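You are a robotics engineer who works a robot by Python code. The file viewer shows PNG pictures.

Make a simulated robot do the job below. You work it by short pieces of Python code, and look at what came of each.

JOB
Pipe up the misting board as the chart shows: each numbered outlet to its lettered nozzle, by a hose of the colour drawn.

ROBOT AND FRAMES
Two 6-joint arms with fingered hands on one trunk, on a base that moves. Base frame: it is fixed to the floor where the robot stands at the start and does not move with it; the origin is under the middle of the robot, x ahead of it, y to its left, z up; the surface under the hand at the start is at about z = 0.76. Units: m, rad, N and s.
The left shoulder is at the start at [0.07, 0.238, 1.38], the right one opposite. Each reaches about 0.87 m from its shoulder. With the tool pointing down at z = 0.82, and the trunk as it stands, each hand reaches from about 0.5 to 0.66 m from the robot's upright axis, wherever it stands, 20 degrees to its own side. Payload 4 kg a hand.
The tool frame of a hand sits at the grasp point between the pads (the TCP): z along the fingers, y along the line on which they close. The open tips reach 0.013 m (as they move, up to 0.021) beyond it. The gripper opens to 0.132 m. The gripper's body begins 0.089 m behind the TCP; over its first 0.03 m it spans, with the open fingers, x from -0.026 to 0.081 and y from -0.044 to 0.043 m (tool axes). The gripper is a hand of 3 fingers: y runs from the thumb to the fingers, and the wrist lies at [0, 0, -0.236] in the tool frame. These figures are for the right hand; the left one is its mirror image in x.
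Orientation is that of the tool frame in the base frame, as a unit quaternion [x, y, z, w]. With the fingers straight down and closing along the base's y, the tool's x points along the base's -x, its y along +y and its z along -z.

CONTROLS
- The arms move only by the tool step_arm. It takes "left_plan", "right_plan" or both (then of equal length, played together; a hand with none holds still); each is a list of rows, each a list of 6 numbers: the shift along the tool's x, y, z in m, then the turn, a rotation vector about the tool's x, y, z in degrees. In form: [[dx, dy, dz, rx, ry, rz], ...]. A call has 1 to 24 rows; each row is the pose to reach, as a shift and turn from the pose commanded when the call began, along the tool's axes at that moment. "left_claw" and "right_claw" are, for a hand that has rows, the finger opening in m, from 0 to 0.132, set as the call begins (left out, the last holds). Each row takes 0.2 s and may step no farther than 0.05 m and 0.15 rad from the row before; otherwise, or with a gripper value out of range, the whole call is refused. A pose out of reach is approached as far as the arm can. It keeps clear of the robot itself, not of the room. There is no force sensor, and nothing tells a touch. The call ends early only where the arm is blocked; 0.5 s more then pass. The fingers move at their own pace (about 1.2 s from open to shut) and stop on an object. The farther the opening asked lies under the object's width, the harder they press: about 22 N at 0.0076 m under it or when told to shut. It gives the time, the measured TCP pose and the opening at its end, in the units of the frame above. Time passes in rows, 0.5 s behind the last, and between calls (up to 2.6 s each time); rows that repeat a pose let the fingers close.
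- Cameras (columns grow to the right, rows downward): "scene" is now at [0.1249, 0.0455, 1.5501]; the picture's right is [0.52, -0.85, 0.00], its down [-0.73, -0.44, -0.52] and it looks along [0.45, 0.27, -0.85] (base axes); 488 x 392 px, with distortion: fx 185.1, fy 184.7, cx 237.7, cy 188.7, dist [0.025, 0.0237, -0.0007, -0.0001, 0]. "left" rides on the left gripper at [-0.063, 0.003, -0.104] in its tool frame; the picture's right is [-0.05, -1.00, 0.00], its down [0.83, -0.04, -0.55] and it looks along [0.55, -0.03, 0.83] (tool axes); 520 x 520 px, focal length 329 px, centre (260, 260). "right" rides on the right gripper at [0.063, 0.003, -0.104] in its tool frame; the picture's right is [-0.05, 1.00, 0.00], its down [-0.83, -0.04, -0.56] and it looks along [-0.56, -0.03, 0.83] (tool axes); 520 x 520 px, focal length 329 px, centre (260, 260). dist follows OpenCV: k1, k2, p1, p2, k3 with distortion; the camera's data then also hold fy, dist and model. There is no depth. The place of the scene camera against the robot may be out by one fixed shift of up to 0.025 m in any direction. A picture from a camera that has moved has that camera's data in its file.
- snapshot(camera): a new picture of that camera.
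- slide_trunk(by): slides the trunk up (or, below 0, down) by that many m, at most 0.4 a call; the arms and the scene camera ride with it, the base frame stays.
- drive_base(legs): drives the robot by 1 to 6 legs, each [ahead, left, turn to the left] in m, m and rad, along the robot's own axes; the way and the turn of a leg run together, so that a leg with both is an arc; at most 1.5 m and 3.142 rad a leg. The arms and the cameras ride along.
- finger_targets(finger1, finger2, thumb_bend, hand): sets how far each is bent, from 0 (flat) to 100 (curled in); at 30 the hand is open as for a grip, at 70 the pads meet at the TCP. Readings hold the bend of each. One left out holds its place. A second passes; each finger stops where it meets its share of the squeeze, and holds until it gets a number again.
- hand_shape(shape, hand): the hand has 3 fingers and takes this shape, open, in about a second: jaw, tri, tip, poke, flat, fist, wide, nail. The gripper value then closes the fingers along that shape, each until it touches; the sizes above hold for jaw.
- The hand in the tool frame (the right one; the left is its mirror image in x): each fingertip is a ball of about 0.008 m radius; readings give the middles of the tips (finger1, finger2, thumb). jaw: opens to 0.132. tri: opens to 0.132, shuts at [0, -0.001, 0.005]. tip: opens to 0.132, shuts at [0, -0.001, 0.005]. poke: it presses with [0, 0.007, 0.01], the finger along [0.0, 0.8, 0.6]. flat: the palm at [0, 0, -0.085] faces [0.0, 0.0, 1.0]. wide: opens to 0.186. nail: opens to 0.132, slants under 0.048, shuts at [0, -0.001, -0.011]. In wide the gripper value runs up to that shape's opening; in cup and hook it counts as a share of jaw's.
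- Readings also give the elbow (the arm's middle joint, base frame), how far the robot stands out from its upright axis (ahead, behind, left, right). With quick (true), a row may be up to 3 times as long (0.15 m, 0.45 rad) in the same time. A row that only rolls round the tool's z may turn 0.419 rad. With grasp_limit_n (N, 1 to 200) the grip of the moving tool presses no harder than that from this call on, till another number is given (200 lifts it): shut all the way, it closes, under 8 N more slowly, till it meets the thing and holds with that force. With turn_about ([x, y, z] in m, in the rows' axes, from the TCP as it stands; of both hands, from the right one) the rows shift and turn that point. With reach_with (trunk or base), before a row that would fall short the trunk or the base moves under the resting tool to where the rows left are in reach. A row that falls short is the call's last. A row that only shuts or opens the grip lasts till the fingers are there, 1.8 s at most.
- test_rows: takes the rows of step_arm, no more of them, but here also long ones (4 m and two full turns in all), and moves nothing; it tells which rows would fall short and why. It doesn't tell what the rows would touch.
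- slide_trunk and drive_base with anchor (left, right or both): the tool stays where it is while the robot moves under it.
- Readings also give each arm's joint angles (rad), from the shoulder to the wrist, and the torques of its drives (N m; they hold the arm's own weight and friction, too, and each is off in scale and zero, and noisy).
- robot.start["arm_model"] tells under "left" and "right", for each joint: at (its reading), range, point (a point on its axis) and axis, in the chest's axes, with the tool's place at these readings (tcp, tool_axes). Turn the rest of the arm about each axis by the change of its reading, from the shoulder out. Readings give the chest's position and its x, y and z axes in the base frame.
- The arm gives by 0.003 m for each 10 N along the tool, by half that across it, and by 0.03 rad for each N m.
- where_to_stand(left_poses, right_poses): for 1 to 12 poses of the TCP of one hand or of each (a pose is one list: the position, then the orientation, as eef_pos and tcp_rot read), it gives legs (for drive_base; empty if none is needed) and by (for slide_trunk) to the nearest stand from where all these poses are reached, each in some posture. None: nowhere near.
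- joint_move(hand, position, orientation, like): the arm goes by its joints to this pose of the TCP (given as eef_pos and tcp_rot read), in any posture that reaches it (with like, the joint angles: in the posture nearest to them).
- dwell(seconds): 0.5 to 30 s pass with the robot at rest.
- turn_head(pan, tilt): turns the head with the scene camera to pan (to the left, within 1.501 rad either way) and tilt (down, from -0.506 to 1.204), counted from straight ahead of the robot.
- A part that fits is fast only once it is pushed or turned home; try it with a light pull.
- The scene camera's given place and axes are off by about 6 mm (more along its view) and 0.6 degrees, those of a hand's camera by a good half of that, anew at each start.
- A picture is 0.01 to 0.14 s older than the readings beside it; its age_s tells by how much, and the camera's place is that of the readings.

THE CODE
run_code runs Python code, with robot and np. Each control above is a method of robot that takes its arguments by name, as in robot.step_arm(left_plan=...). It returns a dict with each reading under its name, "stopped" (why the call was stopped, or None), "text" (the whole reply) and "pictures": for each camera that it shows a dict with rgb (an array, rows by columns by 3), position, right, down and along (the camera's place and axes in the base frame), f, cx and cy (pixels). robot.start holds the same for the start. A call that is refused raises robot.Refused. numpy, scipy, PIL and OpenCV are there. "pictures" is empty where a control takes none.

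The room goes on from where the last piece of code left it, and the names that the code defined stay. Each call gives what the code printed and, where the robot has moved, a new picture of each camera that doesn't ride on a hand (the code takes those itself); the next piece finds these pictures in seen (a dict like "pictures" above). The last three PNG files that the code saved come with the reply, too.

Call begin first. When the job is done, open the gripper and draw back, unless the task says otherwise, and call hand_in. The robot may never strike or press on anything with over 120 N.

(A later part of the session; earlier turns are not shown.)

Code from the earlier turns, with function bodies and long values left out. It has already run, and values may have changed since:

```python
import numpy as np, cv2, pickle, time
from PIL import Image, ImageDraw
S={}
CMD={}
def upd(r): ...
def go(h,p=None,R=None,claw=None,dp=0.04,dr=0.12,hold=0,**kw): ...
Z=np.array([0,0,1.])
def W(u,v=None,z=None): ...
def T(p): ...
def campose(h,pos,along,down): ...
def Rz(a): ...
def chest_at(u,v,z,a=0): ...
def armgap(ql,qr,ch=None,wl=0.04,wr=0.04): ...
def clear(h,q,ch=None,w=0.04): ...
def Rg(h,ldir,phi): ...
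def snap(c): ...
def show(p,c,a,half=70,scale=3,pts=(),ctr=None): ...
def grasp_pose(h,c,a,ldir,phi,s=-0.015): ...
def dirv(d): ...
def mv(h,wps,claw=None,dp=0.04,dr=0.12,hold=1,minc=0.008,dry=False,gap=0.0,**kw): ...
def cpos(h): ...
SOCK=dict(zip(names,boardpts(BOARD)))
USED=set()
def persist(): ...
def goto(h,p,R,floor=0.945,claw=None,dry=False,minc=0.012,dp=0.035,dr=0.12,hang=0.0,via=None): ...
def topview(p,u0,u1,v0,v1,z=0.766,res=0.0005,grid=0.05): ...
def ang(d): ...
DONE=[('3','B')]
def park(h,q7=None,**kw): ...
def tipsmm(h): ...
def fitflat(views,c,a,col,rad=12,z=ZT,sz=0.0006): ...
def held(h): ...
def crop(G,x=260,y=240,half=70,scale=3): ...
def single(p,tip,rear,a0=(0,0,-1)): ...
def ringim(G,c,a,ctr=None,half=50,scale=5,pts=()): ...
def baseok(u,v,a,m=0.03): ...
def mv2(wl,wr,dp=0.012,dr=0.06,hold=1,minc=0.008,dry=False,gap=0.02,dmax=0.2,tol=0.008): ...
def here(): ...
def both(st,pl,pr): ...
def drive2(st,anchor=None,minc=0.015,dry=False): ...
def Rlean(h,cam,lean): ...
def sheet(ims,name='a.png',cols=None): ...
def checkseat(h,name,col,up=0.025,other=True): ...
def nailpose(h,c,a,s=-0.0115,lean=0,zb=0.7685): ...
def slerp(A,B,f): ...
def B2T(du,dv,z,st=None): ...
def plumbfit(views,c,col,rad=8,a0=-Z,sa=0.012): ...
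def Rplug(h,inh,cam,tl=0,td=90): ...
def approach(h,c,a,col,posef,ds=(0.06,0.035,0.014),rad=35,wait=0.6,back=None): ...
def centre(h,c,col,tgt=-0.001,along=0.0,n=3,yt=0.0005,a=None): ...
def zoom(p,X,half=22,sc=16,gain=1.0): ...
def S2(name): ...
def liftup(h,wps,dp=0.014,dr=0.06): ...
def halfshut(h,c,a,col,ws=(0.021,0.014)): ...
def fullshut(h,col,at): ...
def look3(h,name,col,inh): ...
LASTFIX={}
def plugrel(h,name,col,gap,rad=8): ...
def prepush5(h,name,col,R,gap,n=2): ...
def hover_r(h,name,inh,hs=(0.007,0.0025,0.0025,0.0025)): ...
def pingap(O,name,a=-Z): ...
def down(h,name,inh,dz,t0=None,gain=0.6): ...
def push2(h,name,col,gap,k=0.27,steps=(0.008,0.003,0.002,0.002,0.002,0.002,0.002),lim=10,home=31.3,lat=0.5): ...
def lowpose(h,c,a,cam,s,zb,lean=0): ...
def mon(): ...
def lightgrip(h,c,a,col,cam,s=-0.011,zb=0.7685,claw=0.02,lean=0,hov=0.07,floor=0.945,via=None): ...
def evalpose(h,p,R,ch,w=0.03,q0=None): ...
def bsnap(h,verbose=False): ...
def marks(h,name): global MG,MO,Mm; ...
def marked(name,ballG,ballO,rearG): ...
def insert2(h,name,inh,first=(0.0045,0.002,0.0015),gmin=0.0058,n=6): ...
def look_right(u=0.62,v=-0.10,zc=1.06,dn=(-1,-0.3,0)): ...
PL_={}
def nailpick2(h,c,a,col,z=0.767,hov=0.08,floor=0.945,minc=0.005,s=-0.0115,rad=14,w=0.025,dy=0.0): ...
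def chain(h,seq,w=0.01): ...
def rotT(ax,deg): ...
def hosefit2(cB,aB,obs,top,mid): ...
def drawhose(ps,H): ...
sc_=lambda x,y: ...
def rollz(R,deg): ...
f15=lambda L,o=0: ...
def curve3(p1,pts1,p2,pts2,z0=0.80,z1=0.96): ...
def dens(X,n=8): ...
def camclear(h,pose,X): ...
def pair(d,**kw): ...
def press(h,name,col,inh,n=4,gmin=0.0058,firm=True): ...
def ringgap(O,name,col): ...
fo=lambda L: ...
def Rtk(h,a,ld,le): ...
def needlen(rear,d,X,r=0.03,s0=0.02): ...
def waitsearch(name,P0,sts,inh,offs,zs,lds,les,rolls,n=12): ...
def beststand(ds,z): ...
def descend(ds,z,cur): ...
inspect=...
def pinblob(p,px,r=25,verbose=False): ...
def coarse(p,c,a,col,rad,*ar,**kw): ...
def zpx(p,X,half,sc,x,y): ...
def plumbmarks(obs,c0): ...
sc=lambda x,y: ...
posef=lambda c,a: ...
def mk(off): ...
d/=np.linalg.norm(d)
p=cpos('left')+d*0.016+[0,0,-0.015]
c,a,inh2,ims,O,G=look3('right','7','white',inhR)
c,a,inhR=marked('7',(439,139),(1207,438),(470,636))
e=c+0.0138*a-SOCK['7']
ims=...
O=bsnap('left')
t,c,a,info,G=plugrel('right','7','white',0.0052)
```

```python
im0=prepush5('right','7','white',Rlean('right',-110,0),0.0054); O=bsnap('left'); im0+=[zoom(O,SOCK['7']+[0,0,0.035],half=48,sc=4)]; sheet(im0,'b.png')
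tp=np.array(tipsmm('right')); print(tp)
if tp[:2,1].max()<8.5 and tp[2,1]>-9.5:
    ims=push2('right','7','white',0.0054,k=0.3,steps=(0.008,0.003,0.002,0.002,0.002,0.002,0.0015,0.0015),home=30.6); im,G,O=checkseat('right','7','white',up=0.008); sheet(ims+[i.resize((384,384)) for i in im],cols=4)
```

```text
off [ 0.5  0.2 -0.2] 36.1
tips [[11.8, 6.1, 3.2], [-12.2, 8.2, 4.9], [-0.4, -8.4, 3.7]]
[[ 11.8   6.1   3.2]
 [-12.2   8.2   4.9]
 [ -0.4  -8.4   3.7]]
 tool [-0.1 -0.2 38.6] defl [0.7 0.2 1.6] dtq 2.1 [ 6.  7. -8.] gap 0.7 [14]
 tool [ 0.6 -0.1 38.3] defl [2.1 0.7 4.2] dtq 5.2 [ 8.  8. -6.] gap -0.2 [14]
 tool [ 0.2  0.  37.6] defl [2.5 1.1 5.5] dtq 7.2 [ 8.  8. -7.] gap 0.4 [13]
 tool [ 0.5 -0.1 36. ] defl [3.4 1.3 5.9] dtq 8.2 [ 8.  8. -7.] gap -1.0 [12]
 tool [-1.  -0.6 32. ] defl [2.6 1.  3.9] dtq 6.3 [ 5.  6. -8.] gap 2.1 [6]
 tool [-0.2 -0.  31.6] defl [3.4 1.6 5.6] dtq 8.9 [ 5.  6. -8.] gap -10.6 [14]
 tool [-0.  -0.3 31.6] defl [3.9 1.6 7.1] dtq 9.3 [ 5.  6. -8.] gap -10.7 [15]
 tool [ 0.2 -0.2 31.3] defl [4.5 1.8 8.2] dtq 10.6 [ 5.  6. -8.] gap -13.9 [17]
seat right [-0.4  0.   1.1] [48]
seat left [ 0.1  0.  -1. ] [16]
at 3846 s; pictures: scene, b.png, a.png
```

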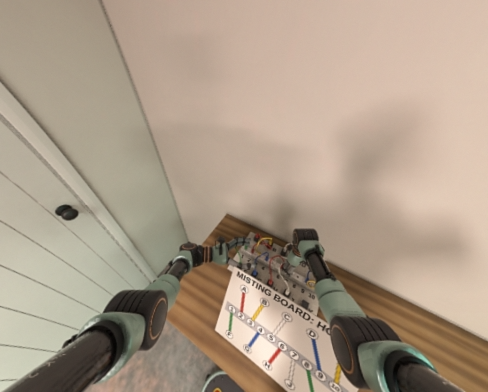

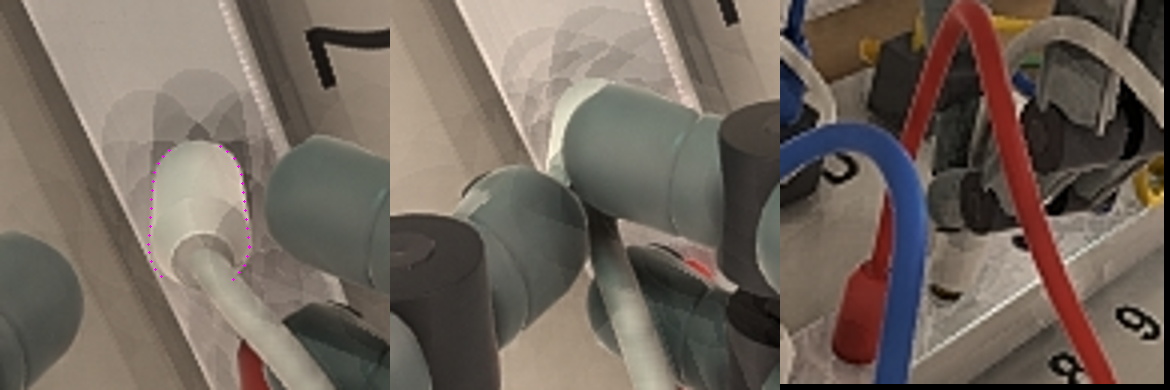

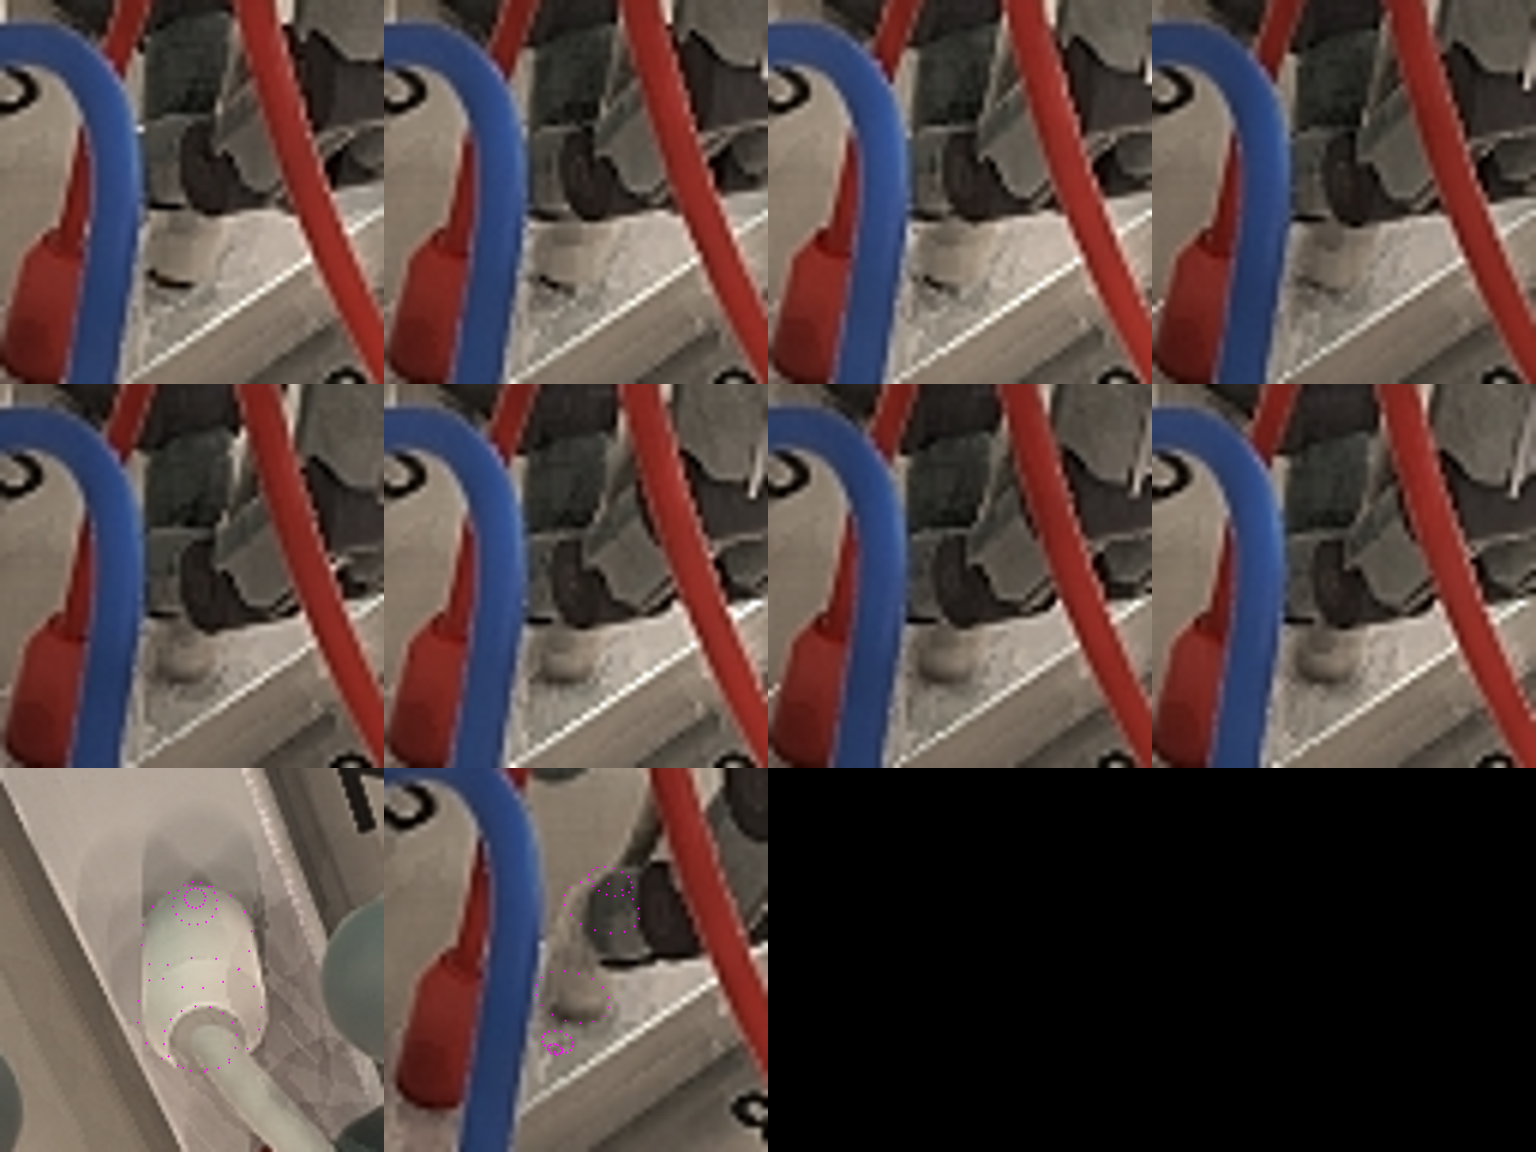

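```python
USED.add('7'); DONE.append(('7','J')); persist()
go('right',claw=0.036,hold=0); p=cpos('right'); d=dirv(-100)
mv('right',[(p+d*0.025+[0,0,0.018],Rlean('right',-110,-6)),(p+d*0.05+[0,0,0.058],Rlean('right',-110,-12)),(p+d*0.07+[0.005,0,0.13],Rlean('right',-110,-18))],dp=0.012,hold=2,minc=0.003); O=bsnap('left'); G=bsnap('right')
sheet([Image.fromarray(O['rgb']),Image.fromarray(G['rgb']),ringim(O,SOCK['7'],-Z,half=26,scale=10),ringim(G,SOCK['7'],-Z,half=32,scale=8)],cols=2)
```

```text
at 3850 s; pictures: scene, a.png
```

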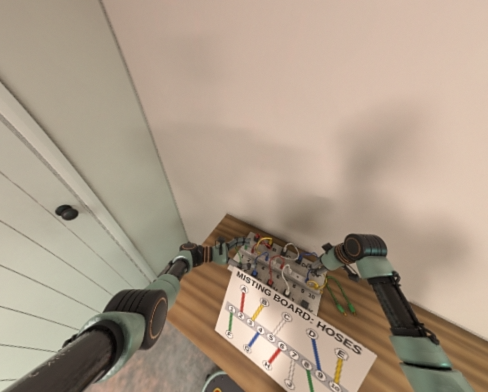

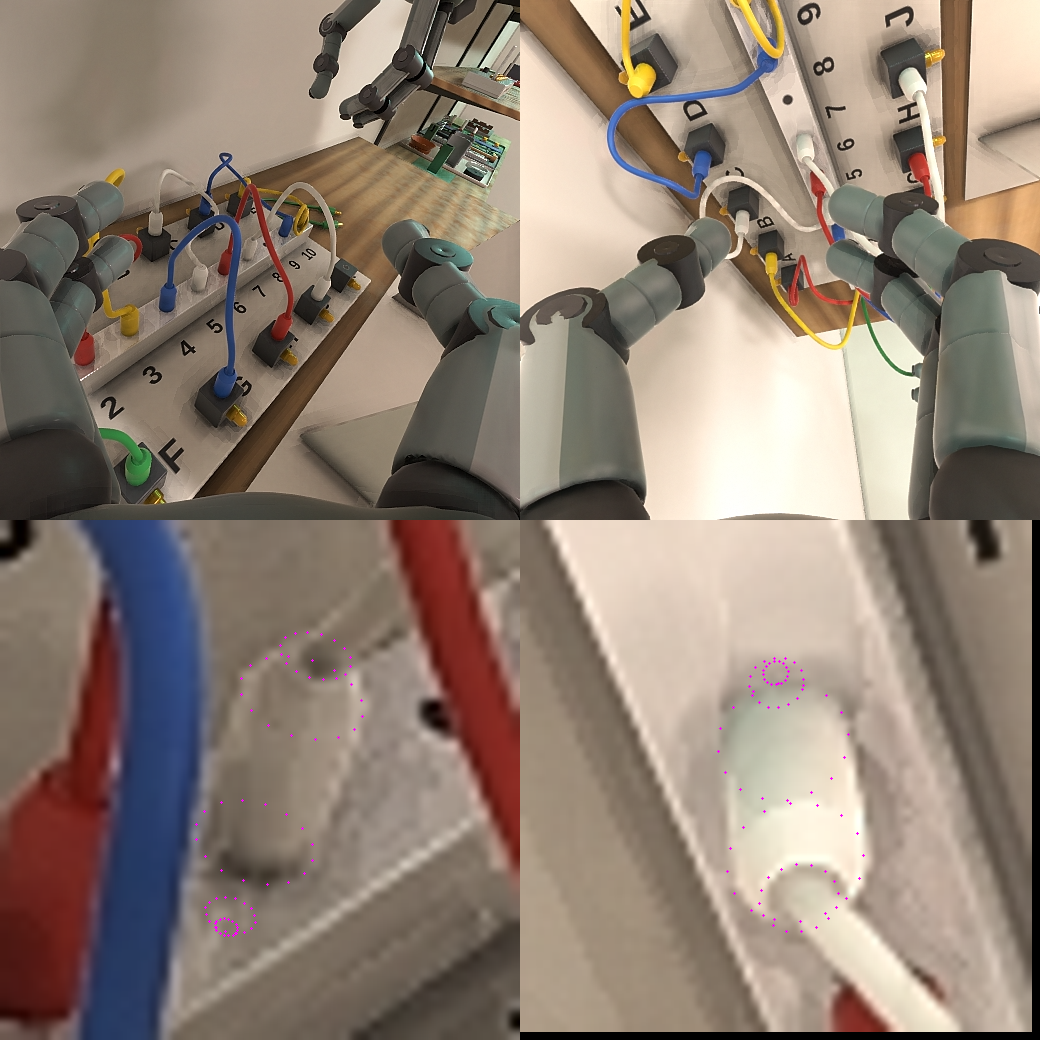

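```python
park('left'); go('right',claw=0.02,hold=0,grasp_limit_n=20); park('right',q7=0.3); drive2((0.11,0.03,1.485,14))
p,R=campose('right',W(0.66,-0.05,1.06),W(0.15,0.05,-1),W(-1,-0.5,0)); goto('right',T(p),R,claw=0.13,floor=0.945); go('right',hold=2); G=bsnap('right'); topview(G,0.58,0.87,-0.2,0.12,z=0.766,res=0.00035).save('a.png'); print(G['holes']); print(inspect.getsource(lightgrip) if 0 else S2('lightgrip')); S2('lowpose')
```

```text
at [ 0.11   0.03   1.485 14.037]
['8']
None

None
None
at 3872 s; pictures: scene, a.png
```

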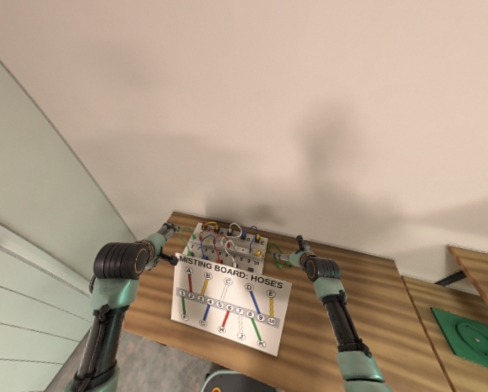

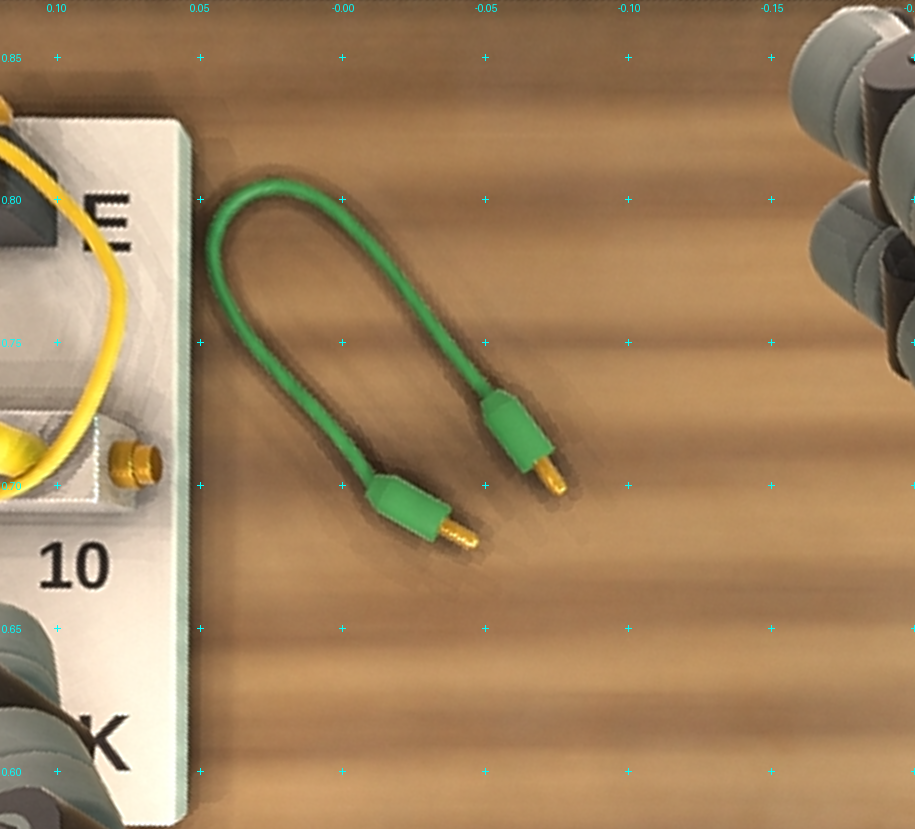

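```python
c2,a2,i2=fitflat([G],*PL_['G2'],'green',rad=8,z=0.767); c1,a1,i1=fitflat([G],*PL_['G1'],'green',rad=8,z=0.767); print(c2,ang(a2),i2['score'],c1,ang(a1),i1['score'])
ps=[lowpose('right',c2,a2,ang(a2),-0.011,0.7685,0),lowpose('right',c2+[-0.03,-0.07,0],dirv(-140),-140,-0.011,0.7685,0),nailpose('right',c2+[-0.03,-0.07,0],dirv(-140))]
for an in (0,14):
  for u in (0.11,0.14,0.17):
    for v in (0.10,0.03,-0.04):
      ch=chest_at(u,v,1.44,np.radians(an)); rs=[evalpose('right',*p,ch) for p in ps]
      if all(r is not None and r[1]>0.15 and r[2]>0.012 for r in rs): print((u,v,1.44,an),baseok(u,v,an),[(float(round(r[1],2)),float(round(r[2],3)),float(r[0][6].round(2)),float(r[0][3].round(2))) for r in rs])
print(S['right_joint angles'],cpos('left'),clear('left',np.array(S['left_joint angles']),chest_at(0.14,0.03,1.44,np.radians(14)),0.1))
```

```text
[ 0.7089 -0.0681  0.767 ] -143.1003426983774 42.4 [ 0.6865 -0.0343  0.767 ] -119.7739976562251 42.4
(0.14, 0.1, 1.44, 14) True [(0.4, 0.046, -2.06, 0.55), (0.48, 0.076, -2.18, 0.84), (0.48, 0.073, 0.94, 0.71)]
(0.17, 0.1, 1.44, 14) True [(0.36, 0.033, -2.04, 0.82), (0.48, 0.078, -2.14, 1.02), (0.46, 0.074, 0.98, 0.92)]
(0.17, 0.03, 1.44, 14) True [(0.26, 0.051, -1.95, 0.71), (0.34, 0.087, -2.07, 1.0), (0.34, 0.085, 1.06, 0.9)]
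(0.17, -0.04, 1.44, 14) True [(0.19, 0.083, -1.82, 0.4), (0.21, 0.098, -1.99, 0.92), (0.22, 0.096, 1.15, 0.8)]
[-0.096, -0.005, 0.0, 1.611, 0.175, -0.787, 1.216] [0.5007 0.3853 1.1118] {'chart': np.float64(0.02973772446587966), 'wall': np.float64(0.29209840346553845), 'table': np.float64(0.34045992785599777), 'board': np.float64(0.3417653065484492), 'shelf': np.float64(0.8819007162533803)}
at 3872 s; pictures: none, as the robot has not moved
```

```python
mv('left',[(cpos('left')+[-0.01,0.08,0.06],None)],dp=0.03,hold=0,claw=0.03); mv('right',[(cpos('right')+[0,-0.02,0.02],None)],dp=0.03,hold=0,claw=0.02)
st=(0.165,0.06,1.44,14); ch=chest_at(*st[:3],np.radians(14)); print(clear('left',np.array(S['left_joint angles']),ch,0.03))
drive2(st,anchor='right')
c,a,ims=lightgrip('right',c2,a2,'green',ang(a2)+180,s=-0.011,claw=0.02,hov=0.06)
if held('right')>0.02:
    p=cpos('right'); R=CMD['right'][1]; e=np.array([-0.04,-0.10,0])
    mv('right',[(p+[0,0,0.003],None),(p+[-0.012,-0.035,0.003],Rz(10)@R),(p+e+[0,0,0.003],Rz(28)@R),(p+e+[0,0,0.0005],Rz(28)@R)],dp=0.010,dr=0.08,hold=0,minc=0.004); print(tipsmm('right')); G0=snap('right')
    go('right',claw=0.028,hold=1,grasp_limit_n=20); mv('right',[(cpos('right')+[0,0,0.03],None),(cpos('right')+[0.0,0.02,0.14],None)],dp=0.02,hold=2,minc=0.004); G=snap('right')
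    c1,a1,info=fitflat([G],c+e,Rz(24)@a,'green',rad=25,z=0.767); print(c1,ang(a1),info['score']); sheet([Image.fromarray(G0['rgb']),Image.fromarray(G['rgb']),show(G,c1,a1,65,4)])
else: sheet(ims)
```

```text
{'chart': np.float64(0.1338666013825686), 'wall': np.float64(0.30483362316004786), 'table': np.float64(0.41599086552742415), 'board': np.float64(0.39350633329523765), 'shelf': np.float64(0.903255715512878)}
at [ 0.163  0.058  1.442 14.209]
[ 0.7095 -0.0675  0.767 ] -143 73.8
[ 0.7094 -0.0674  0.767 ] -144 72.9
[[11.8, 12.3, 5.2], [-11.5, 11.5, 4.8], [0.4, -13.7, 4.4]]
[[11.8, 12.3, 5.2], [-11.5, 11.5, 4.8], [0.4, -13.7, 4.4]]
[ 0.6637 -0.1608  0.767 ] -137.97320037457257 41.6
at 3893 s; pictures: scene, a.png
```

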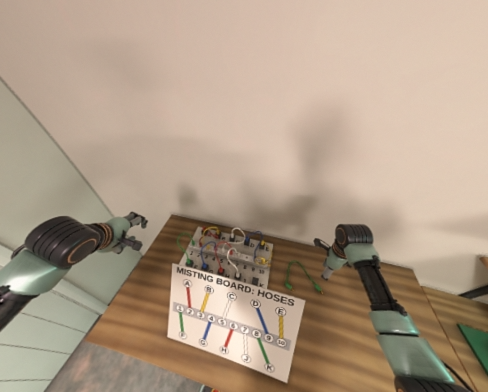

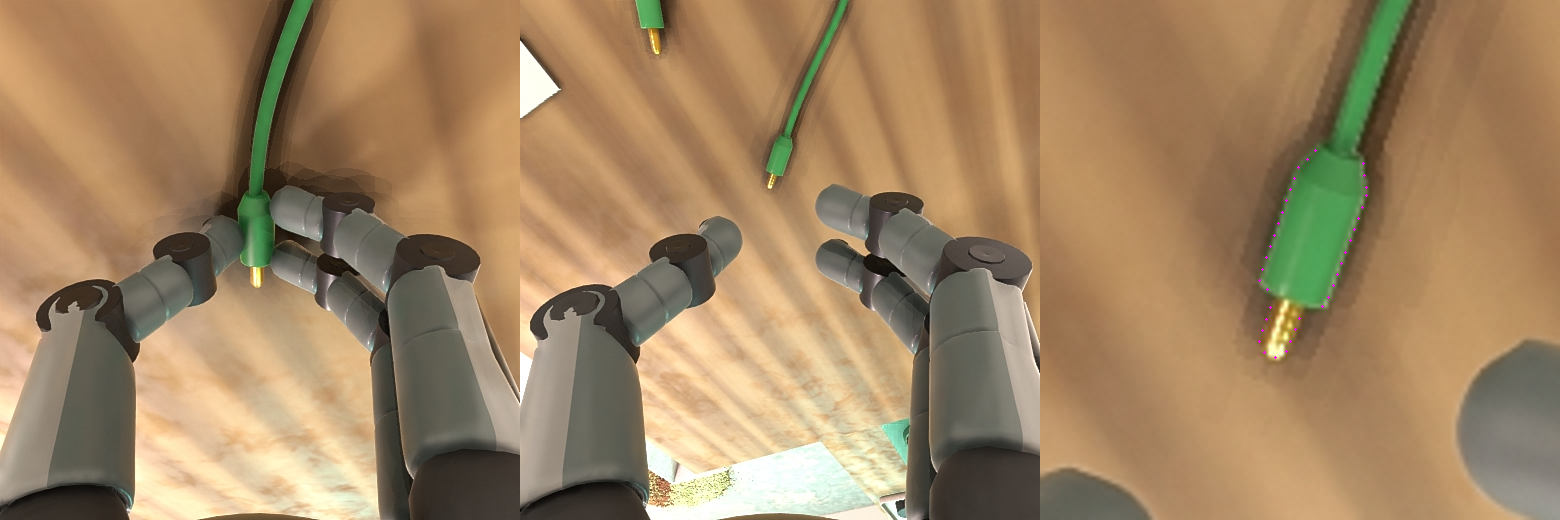

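```python
c,a,ims=nailpick2('right',c1,a1,'green',w=0.025,floor=0.85); sheet(ims); print(held('right'),cpos('right'))
s0=tuple(here()); s1=(0.13,0.02,1.485,8); s2=(0.063,-0.06,1.485,0)
LIFT=[(np.array([0.68,-0.145,0.83]),Rg('right',-130,14)),(np.array([0.68,-0.145,0.90]),Rg('right',-108,24)),(np.array([0.68,-0.16,0.99]),Rg('right',-75,32)),(np.array([0.68,-0.17,1.06]),Rg('right',-35,38)),(np.array([0.68,-0.17,1.12]),Rg('right',10,46)),(np.array([0.685,-0.13,1.18]),Rg('right',48,62)),(np.array([0.715,-0.03,1.275]),Rg('right',68,72))]
chain('right',[(s0,l) for l in LIFT[:4]]+[(s1,LIFT[2]),(s1,LIFT[3]),(s1,LIFT[4]),(s1,LIFT[5]),(s2,LIFT[5]),(s2,LIFT[6])])
```

```text
plug [ 0.6641 -0.1616  0.767 ] -137.0 66.2
ball z 0.7685
[[11.9, 12.3, -11.9], [-12.0, 12.3, -12.1], [0.0, -14.9, -12.7]]
[[12.4, 11.4, -10.8], [-12.8, 11.9, -10.2], [0.3, -14.9, -12.1]]
0.0268 [ 0.6726 -0.1539  0.7747]
[ 0.163  0.058  1.44  14.209] True [ 0.68  -0.145  0.83 ] err 0.000 marg 0.36 chart 0.075 [ 0.31  0.1   0.    1.08 -0.05 -1.58  0.91]
[ 0.163  0.058  1.44  14.209] True [ 0.68  -0.145  0.9  ] err 0.000 marg 0.21 chart 0.059 [ 0.28  0.01  0.    1.3  -0.36 -1.8   0.52]
[ 0.163  0.058  1.44  14.209] True [ 0.68 -0.16  0.99] err 0.000 marg 0.17 chart 0.082 [ 0.12 -0.09  0.    1.75 -0.67 -1.8  -0.18]
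[ 0.163  0.058  1.44  14.209] True [ 0.68 -0.17  1.06] err 0.000 marg 0.25 chart 0.102 [-0.12 -0.01  0.    2.2  -0.49 -1.6  -0.85]
[0.13  0.02  1.485 8.   ] True [ 0.68 -0.16  0.99] err 0.000 marg 0.00 chart 0.113 [ 0.3  -0.26  0.    1.33 -0.8  -1.6  -0.09]
[0.13  0.02  1.485 8.   ] True [ 0.68 -0.17  1.06] err 0.000 marg -0.03 chart 0.102 [ 0.02 -0.29  0.    1.87 -0.71 -1.34 -0.93]
[0.13  0.02  1.485 8.   ] True [ 0.68 -0.17  1.12] err 0.000 marg 0.33 chart 0.174 [-0.14  0.19  0.    2.18  0.15 -1.23 -1.49]
[0.13  0.02  1.485 8.   ] True [ 0.685 -0.13   1.18 ] err 0.000 marg 0.45 wall 0.173 [-0.12  0.66  0.    2.06  1.15 -0.85 -2.09]
[ 0.063 -0.06   1.485  0.   ] True [ 0.685 -0.13   1.18 ] err 0.000 marg 0.21 wall 0.173 [ 0.27 -0.05  0.    1.73  0.73 -1.23 -2.38]
[ 0.063 -0.06   1.485  0.   ] True [ 0.715 -0.03   1.275] err 0.000 marg 0.17 wall 0.123 [ 0.59 -0.15  0.    1.41  0.96 -1.36 -2.58]
at 3909 s; pictures: scene, a.png
```

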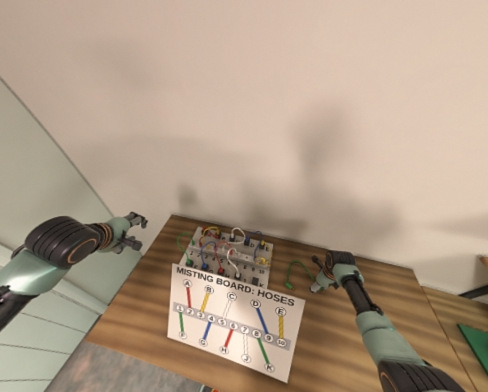

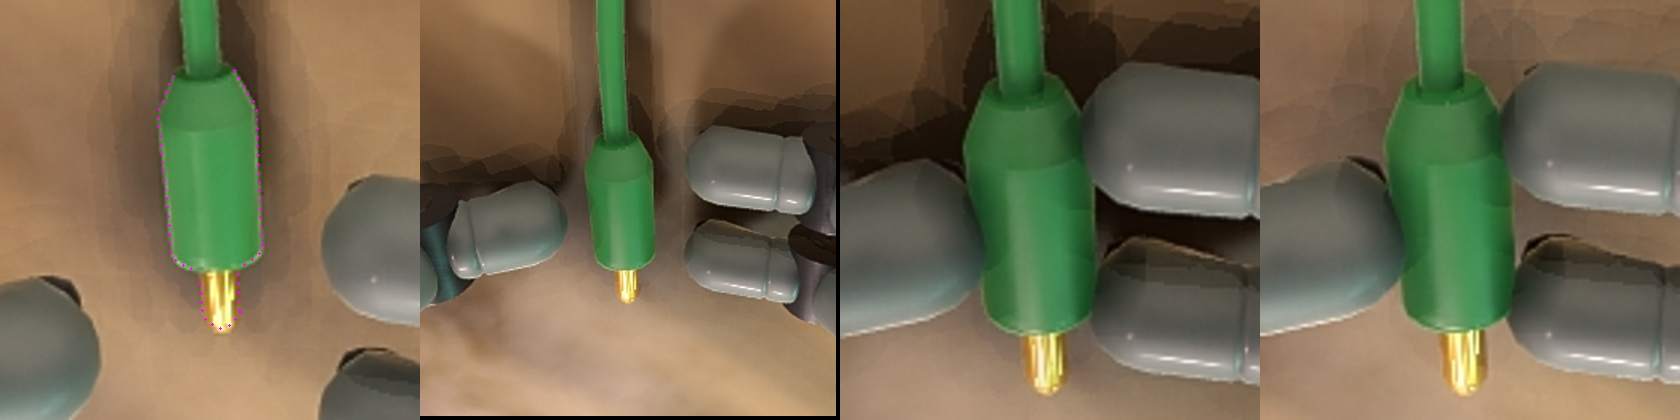

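```python
s0b=(s0[0],s0[1],1.485,s0[3]); LIFT[4]=(np.array([0.68,-0.17,1.13]),Rg('right',10,46))
chain('right',[(s0,LIFT[3]),(s0b,(LIFT[3][0]+[0,0,0.045],LIFT[3][1])),(s0b,LIFT[4]),(s1,LIFT[4])])
ims=liftup('right',LIFT[:4],dp=0.012,dr=0.07); drive2(s0b); ims+=liftup('right',LIFT[4:5],dp=0.012,dr=0.07); drive2(s1,anchor='right'); ims+=liftup('right',LIFT[5:6],dp=0.012,dr=0.07)
sheet(ims,cols=3)
```

```text
[ 0.163  0.058  1.44  14.209] True [ 0.68 -0.17  1.06] err 0.000 marg 0.25 chart 0.102 [-0.12 -0.01  0.    2.2  -0.49 -1.6  -0.85]
[ 0.163  0.058  1.485 14.209] True [ 0.68  -0.17   1.105] err 0.000 marg 0.25 chart 0.136 [-0.12 -0.01  0.    2.2  -0.49 -1.6  -0.85]
[ 0.163  0.058  1.485 14.209] True [ 0.68 -0.17  1.13] err 0.000 marg 0.16 chart 0.181 [-0.5   0.95  0.    2.36  0.22 -1.   -0.72]
[0.13  0.02  1.485 8.   ] True [ 0.68 -0.17  1.13] err 0.000 marg 0.31 chart 0.181 [-0.13  0.2   0.    2.2   0.15 -1.27 -1.48]
[ 0.68  -0.145  0.83 ] [[12.4, 11.4, -10.8], [-12.8, 11.9, -10.2], [0.3, -14.9, -12.1]]
[ 0.68  -0.145  0.9  ] [[12.4, 11.4, -10.8], [-12.8, 11.9, -10.2], [0.3, -14.9, -12.1]]
[ 0.68 -0.16  0.99] [[12.4, 11.4, -10.8], [-12.8, 11.9, -10.2], [0.3, -14.9, -12.1]]
[ 0.68 -0.17  1.06] [[12.4, 11.4, -10.8], [-12.8, 11.9, -10.2], [0.3, -14.9, -12.1]]
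at [ 0.163  0.058  1.483 14.209]
[ 0.68 -0.17  1.13] [[12.0, 10.9, -11.2], [-12.1, 10.7, -10.3], [-0.3, -15.6, -12.1]]
at [0.129 0.02  1.487 7.792]
[ 0.685 -0.13   1.18 ] [[12.0, 10.9, -11.2], [-12.1, 10.7, -10.3], [-0.3, -15.6, -12.1]]
at 3933 s; pictures: scene, a.png
```

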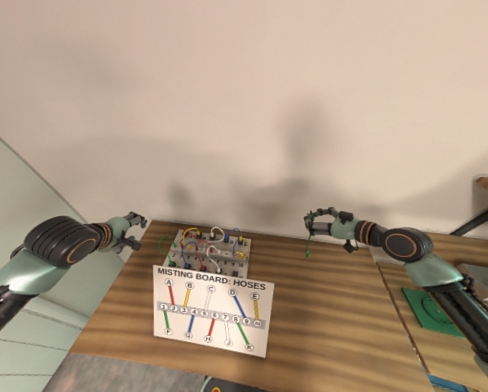

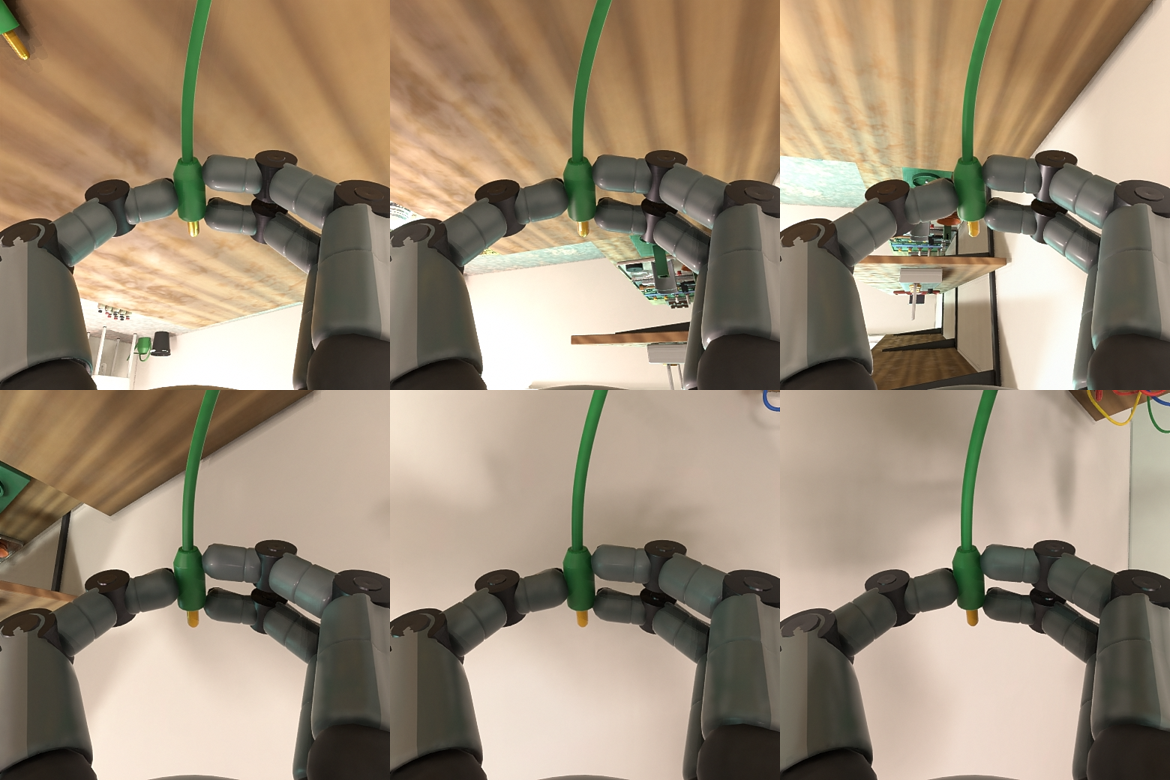

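```python
drive2(s2,anchor='right'); ph,Rh=LIFT[6]; ims=liftup('right',[(ph,Rh)])
LD,LE=-75,35; posef=lambda c,a:grasp_pose('left',c,-Z,LD,LE,-0.014); back=-dirv(LD)+[0,0,0.1]
g,R=posef(ph+[-0.03,0.0,-0.24],-Z); goto('left',g+0.12*back,R,claw=0.034); go('left',hold=2); upd(robot.dwell(seconds=2.0)); GL=snap('left'); P=snap('scene'); print(tipsmm('right')); sheet([Image.fromarray(GL['rgb']).resize((780,780)),crop(P,240,205,39,10)])
```

```text
at [ 0.062 -0.061  1.487 -0.057]
[ 0.715 -0.03   1.275] [[12.0, 10.9, -11.2], [-12.1, 10.7, -10.3], [-0.3, -15.6, -12.1]]
[[12.0, 10.9, -11.2], [-12.1, 11.2, -11.3], [0.6, -14.7, -11.2]]
at 3950 s; pictures: scene, a.png
```

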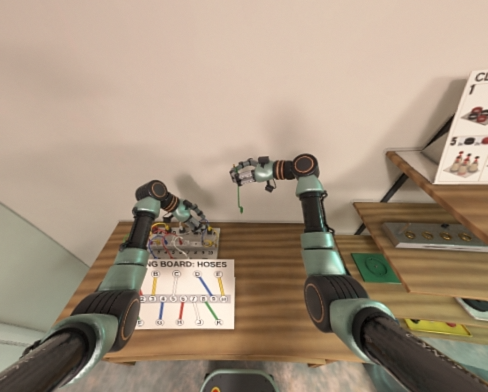

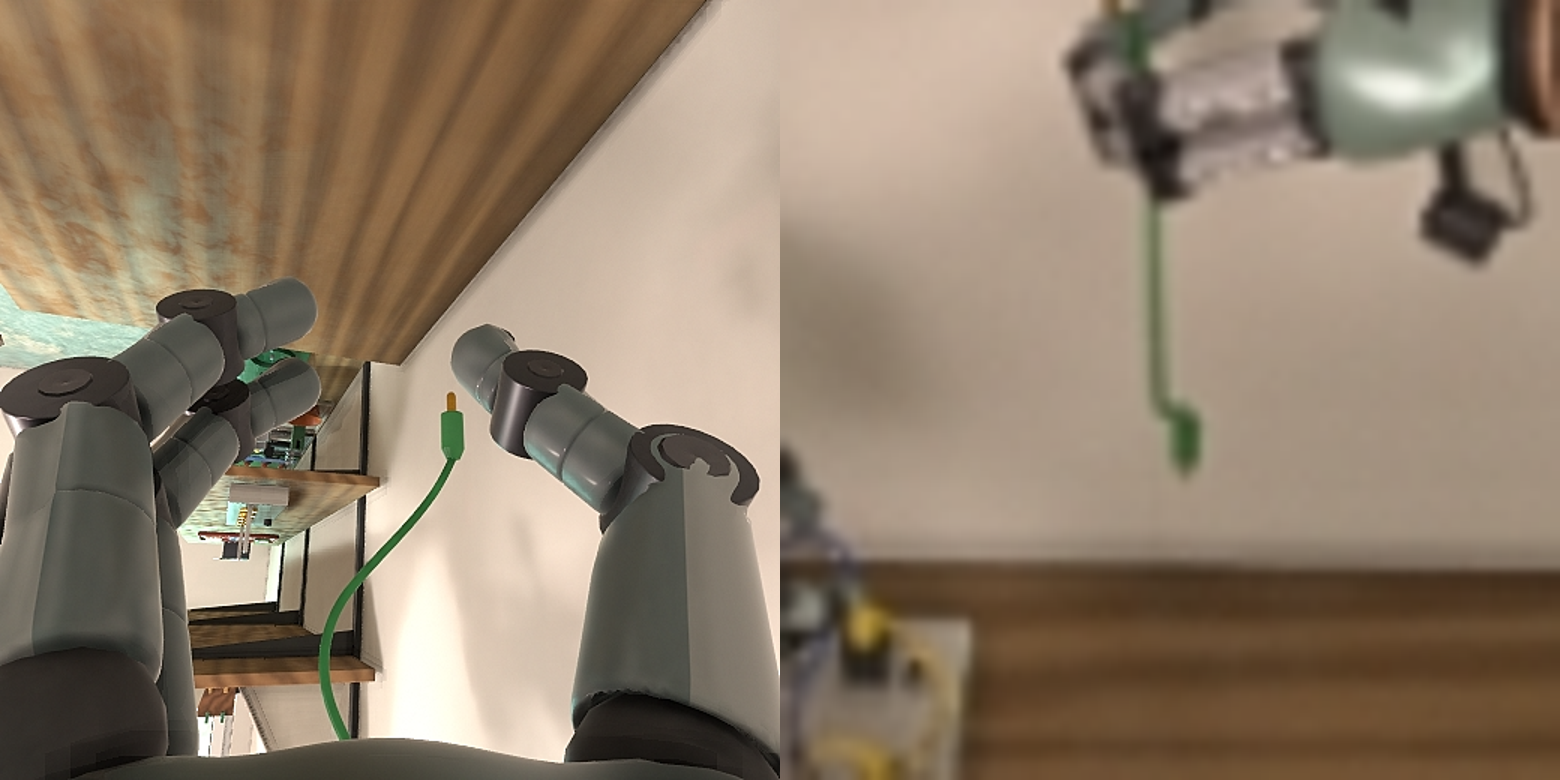

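```python
c0,a0=single(GL,(451/1.5,392/1.5),(453/1.5,459/1.5)); c,a,info=plumbfit([GL],c0,'green',rad=6); print(c,info['score'],c-ph)
mv('left',[(cpos('left')+[0.03,-0.02,0.0],None)],dp=0.02,hold=3); upd(robot.dwell(seconds=0.6)); GL2=snap('left'); c,a,info=plumbfit([GL,GL2],c,'green',rad=20); print(c,info['score'],c-ph)
for dd in ([0,0,0],[-0.01,0.015,0],[-0.02,0.02,0]): both(tuple(np.round(here(),3).tolist()),posef(c+dd,-Z),(ph+dd,Rh))
sheet([show(GL,c,a,52,5),show(GL2,c,a,52,5)])
```

```text
[ 0.7446 -0.0651  1.0213] 41.8 [ 0.0296 -0.0351 -0.2537]
[ 0.7428 -0.0609  1.0218] 92.3 [ 0.0278 -0.0309 -0.2532]
(0.062, -0.061, 1.487, -0.057) True L None R ([0.6, -0.16, 0.0, 1.4, 0.96, -1.35, -2.59], 0.17, 0.123, 'wall') gap None d 0.239
(0.062, -0.061, 1.487, -0.057) True L ([0.88, -0.14, 0.0, 0.53, 0.51, -1.23, -2.91], 0.1, 0.096, 'wall') R ([0.57, -0.2, 0.0, 1.45, 0.91, -1.36, -2.58], 0.12, 0.133, 'wall') gap 0.043 d 0.239
(0.062, -0.061, 1.487, -0.057) True L ([0.8, -0.14, 0.0, 0.68, 0.49, -1.29, -2.88], 0.12, 0.106, 'wall') R ([0.54, -0.22, 0.0, 1.49, 0.89, -1.37, -2.57], 0.09, 0.143, 'wall') gap 0.043 d 0.239
at 3952 s; pictures: scene, a.png
```

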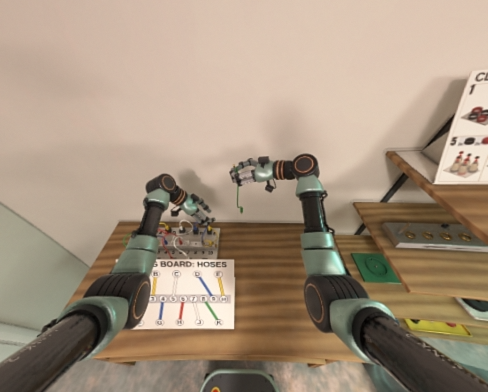

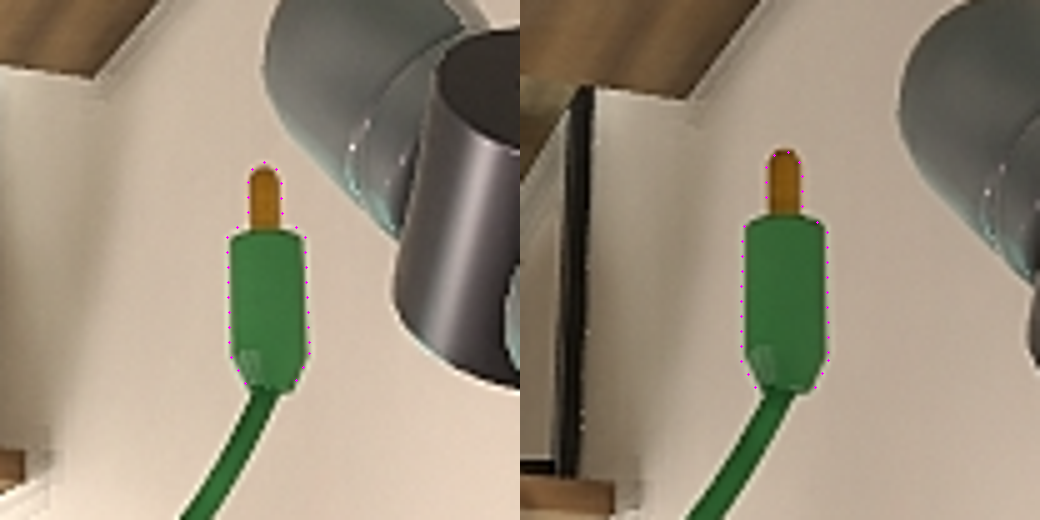

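```python
rel_=c-ph; st=tuple(np.round(here(),3).tolist())
for ld in (68,62,56):
  for dd in ([-0.02,0.02,0],[-0.025,0.03,0],[-0.02,0.04,0]):
    for LD_,LE_ in ((-75,35),(-79,33)):
      cc=ph+dd+T(Rz(ld-68)@W(rel_)); print(ld,dd,LD_,end=' '); ch=chest_at(*st[:3],0); l=evalpose('left',*grasp_pose('left',cc,-Z,LD_,LE_,-0.014),ch,0.03); r=evalpose('right',ph+dd,Rg('right',ld,72),ch,0.01)
      print(None if l is None else round(l[1],2),None if r is None else round(r[1],2),None if l is None or r is None else round(armgap(l[0],r[0],ch,0.034,0.01),3))
```

```text
68 [-0.02, 0.02, 0] -75 0.12 0.09 0.043
68 [-0.02, 0.02, 0] -79 0.06 0.09 0.039
68 [-0.025, 0.03, 0] -75 0.12 0.06 0.043
68 [-0.025, 0.03, 0] -79 0.06 0.06 0.039
68 [-0.02, 0.04, 0] -75 0.11 0.04 0.043
68 [-0.02, 0.04, 0] -79 0.04 0.04 0.039
62 [-0.02, 0.02, 0] -75 0.13 0.03 0.038
62 [-0.02, 0.02, 0] -79 0.07 0.03 0.034
62 [-0.025, 0.03, 0] -75 0.13 -0.01 0.038
62 [-0.025, 0.03, 0] -79 0.07 -0.01 0.034
62 [-0.02, 0.04, 0] -75 0.12 -0.03 0.038
62 [-0.02, 0.04, 0] -79 0.05 -0.03 0.034
56 [-0.02, 0.02, 0] -75 0.14 -0.05 0.034
56 [-0.02, 0.02, 0] -79 0.08 -0.05 0.029
56 [-0.025, 0.03, 0] -75 0.14 -0.09 0.034
56 [-0.025, 0.03, 0] -79 0.08 -0.09 0.029
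56 [-0.02, 0.04, 0] -75 0.12 -0.11 0.034
56 [-0.02, 0.04, 0] -79 0.06 -0.11 0.029
at 3952 s; pictures: none, as the robot has not moved
```

```python
dd=np.array([-0.022,0.018,0]); Rh=Rg('right',72,72); cc=ph+dd+T(Rz(4)@W(rel_)); LD,LE=-72,35; back=-dirv(LD)+[0,0,0.1]; PLUMB=True
both(st,posef(cc,-Z),(ph+dd,Rh))
g,R=posef(cc,-Z); mv2([(g+0.085*back,R)],[(ph+dd,Rh)],dp=0.004,hold=2,dmax=0.4); ph=ph+dd; upd(robot.dwell(seconds=2.5))
c,a,views,ims=approach('left',cc,-Z,'green',posef,back=back,ds=(0.055,0.028,0.010),rad=35)
c,a,O,ok=centre('left',c,'green',n=4,along=0.001,tgt=-0.0008); ims+=[show(O,c,a,65,3)]
if ok: ims+=halfshut('left',c,a,'green')
print(tipsmm('right')); sheet(ims+[Image.fromarray(O['rgb']).resize((390,390))],cols=4)
```

```text
(0.062, -0.061, 1.487, -0.057) True L ([0.76, -0.15, 0.0, 0.75, 0.47, -1.29, -2.82], 0.18, 0.109, 'wall') R ([0.57, -0.19, 0.0, 1.43, 0.96, -1.41, -2.61], 0.13, 0.141, 'wall') gap 0.043 d 0.239
d 0.055 [ 0.7237 -0.0439  1.02  ] [-0.  0. -1.] 63.2 in tool [43.6 -1.9 39.5] [-0.57 -0.    0.82]
d 0.028 [ 0.7229 -0.0408  1.0217] [-0.  0. -1.] 75.7 in tool [19.4  0.1 14.9] [-0.57 -0.    0.82]
d 0.01 [ 0.7234 -0.0416  1.0211] [-0.    0.01 -1.  ] 75.6 in tool [ 7.8 -0.4  7.1] [-0.58 -0.    0.82]
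[ 0.7236 -0.0426  1.0206] off [ 8.3 -0.3  8.1] across 11.4 along 1.8 [-0.57 -0.    0.82] 78.8
[ 0.7244 -0.0436  1.0205] off [-0.   0.9  2. ] across 1.1 along 1.6 [-0.57 -0.    0.82] 77.2
[ 0.7245 -0.0445  1.0209] off [-0.3  0.3  1.4] across 0.5 along 1.3 [-0.58  0.    0.81] 78.2
[ 0.7243 -0.0448  1.0211] off [-1.2  0.7  0.5] across -0.7 along 1.1 [-0.6  0.   0.8] 77.2
0.021 [[-11.6, 19.6, 4.7], [11.9, 18.1, 4.5], [-0.3, -20.7, 3.6]] across 1.0 along 1.7 y 0.8 [-0.62  0.    0.78] 84.5
0.014 [[-12.7, 15.2, 4.7], [11.5, 15.2, 4.4], [0.0, -16.2, 3.9]] across 0.6 along 1.1 y -0.0 [-0.63  0.    0.77] 70.5
[[12.2, 11.0, -11.6], [-12.3, 11.4, -10.9], [-0.1, -15.0, -11.7]]
at 3973 s; pictures: scene, a.png
```

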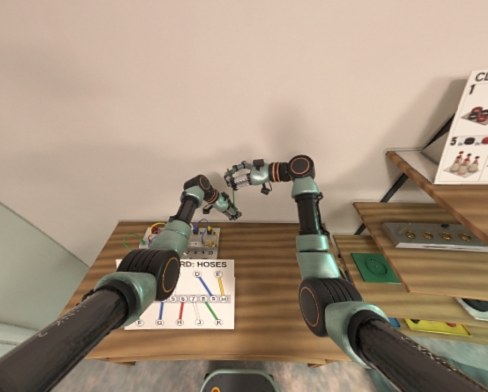

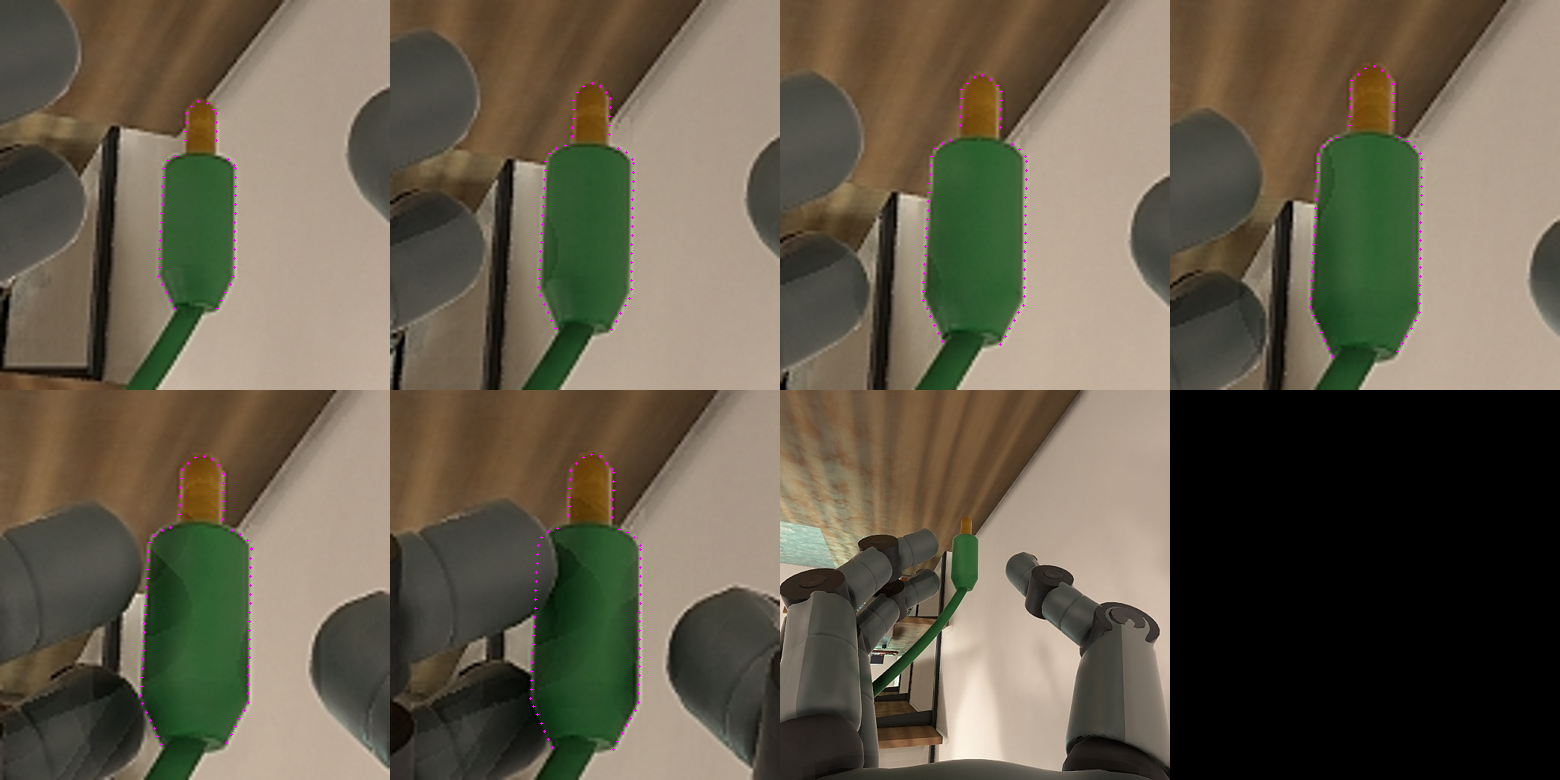

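```python
inhL,ims=fullshut('left','green',[-0.4,-0.03,1]); sheet(ims); print(inhL,held('left'))
pl=B2T(0.64,0.11,1.165); Rl=Rplug('left',inhL,110,10,180); pr=B2T(0.695,0.01,1.165); Rr=Rg('right',54,72)
l0,r0=cpos('left'),cpos('right'); Rl0=CMD['left'][1]
wl=[(l0+(pl-l0)*[0.6,0.6,0.35],slerp(Rl0,Rl,0.5)),(pl,Rl)]; wr=[(r0+(pr-r0)*[0.8,0.8,0.3],slerp(Rh,Rr,0.6)),(pr,Rr)]
print(mv2(wl,wr,dry=True,dmax=0.25))
```

```text
0.0105 [[-12.0, 12.5, 5.5], [11.8, 12.8, 6.1], [0.2, -13.7, 3.3]] 0.0101
0.0055 [[-12.0, 9.3, 4.3], [12.7, 12.5, 5.1], [0.0, -8.7, 3.0]] 0.0082
{'n': [39], 'med': 0.27, 'score': 30.4, 's': -0.0138, 'ct': array([-4.6,  1. , 17.4]), 'at': array([-0.336, -0.116,  0.935])}
(array([-0.0046,  0.001 ,  0.0174]), array([-0.3362, -0.1161,  0.9346])) 0.0212
left err 0.0000 margin 0.19 clear 0.108 wall q [ 0.73 -0.1   0.    1.29  0.29 -1.82 -2.67]
right err 0.0000 margin 0.14 clear 0.096 wall q [ 0.5  -0.14  0.    1.22  0.96 -0.99 -2.74]
gap 0.052 max dist 0.225 rows 14
True
at 3976 s; pictures: scene, a.png
```

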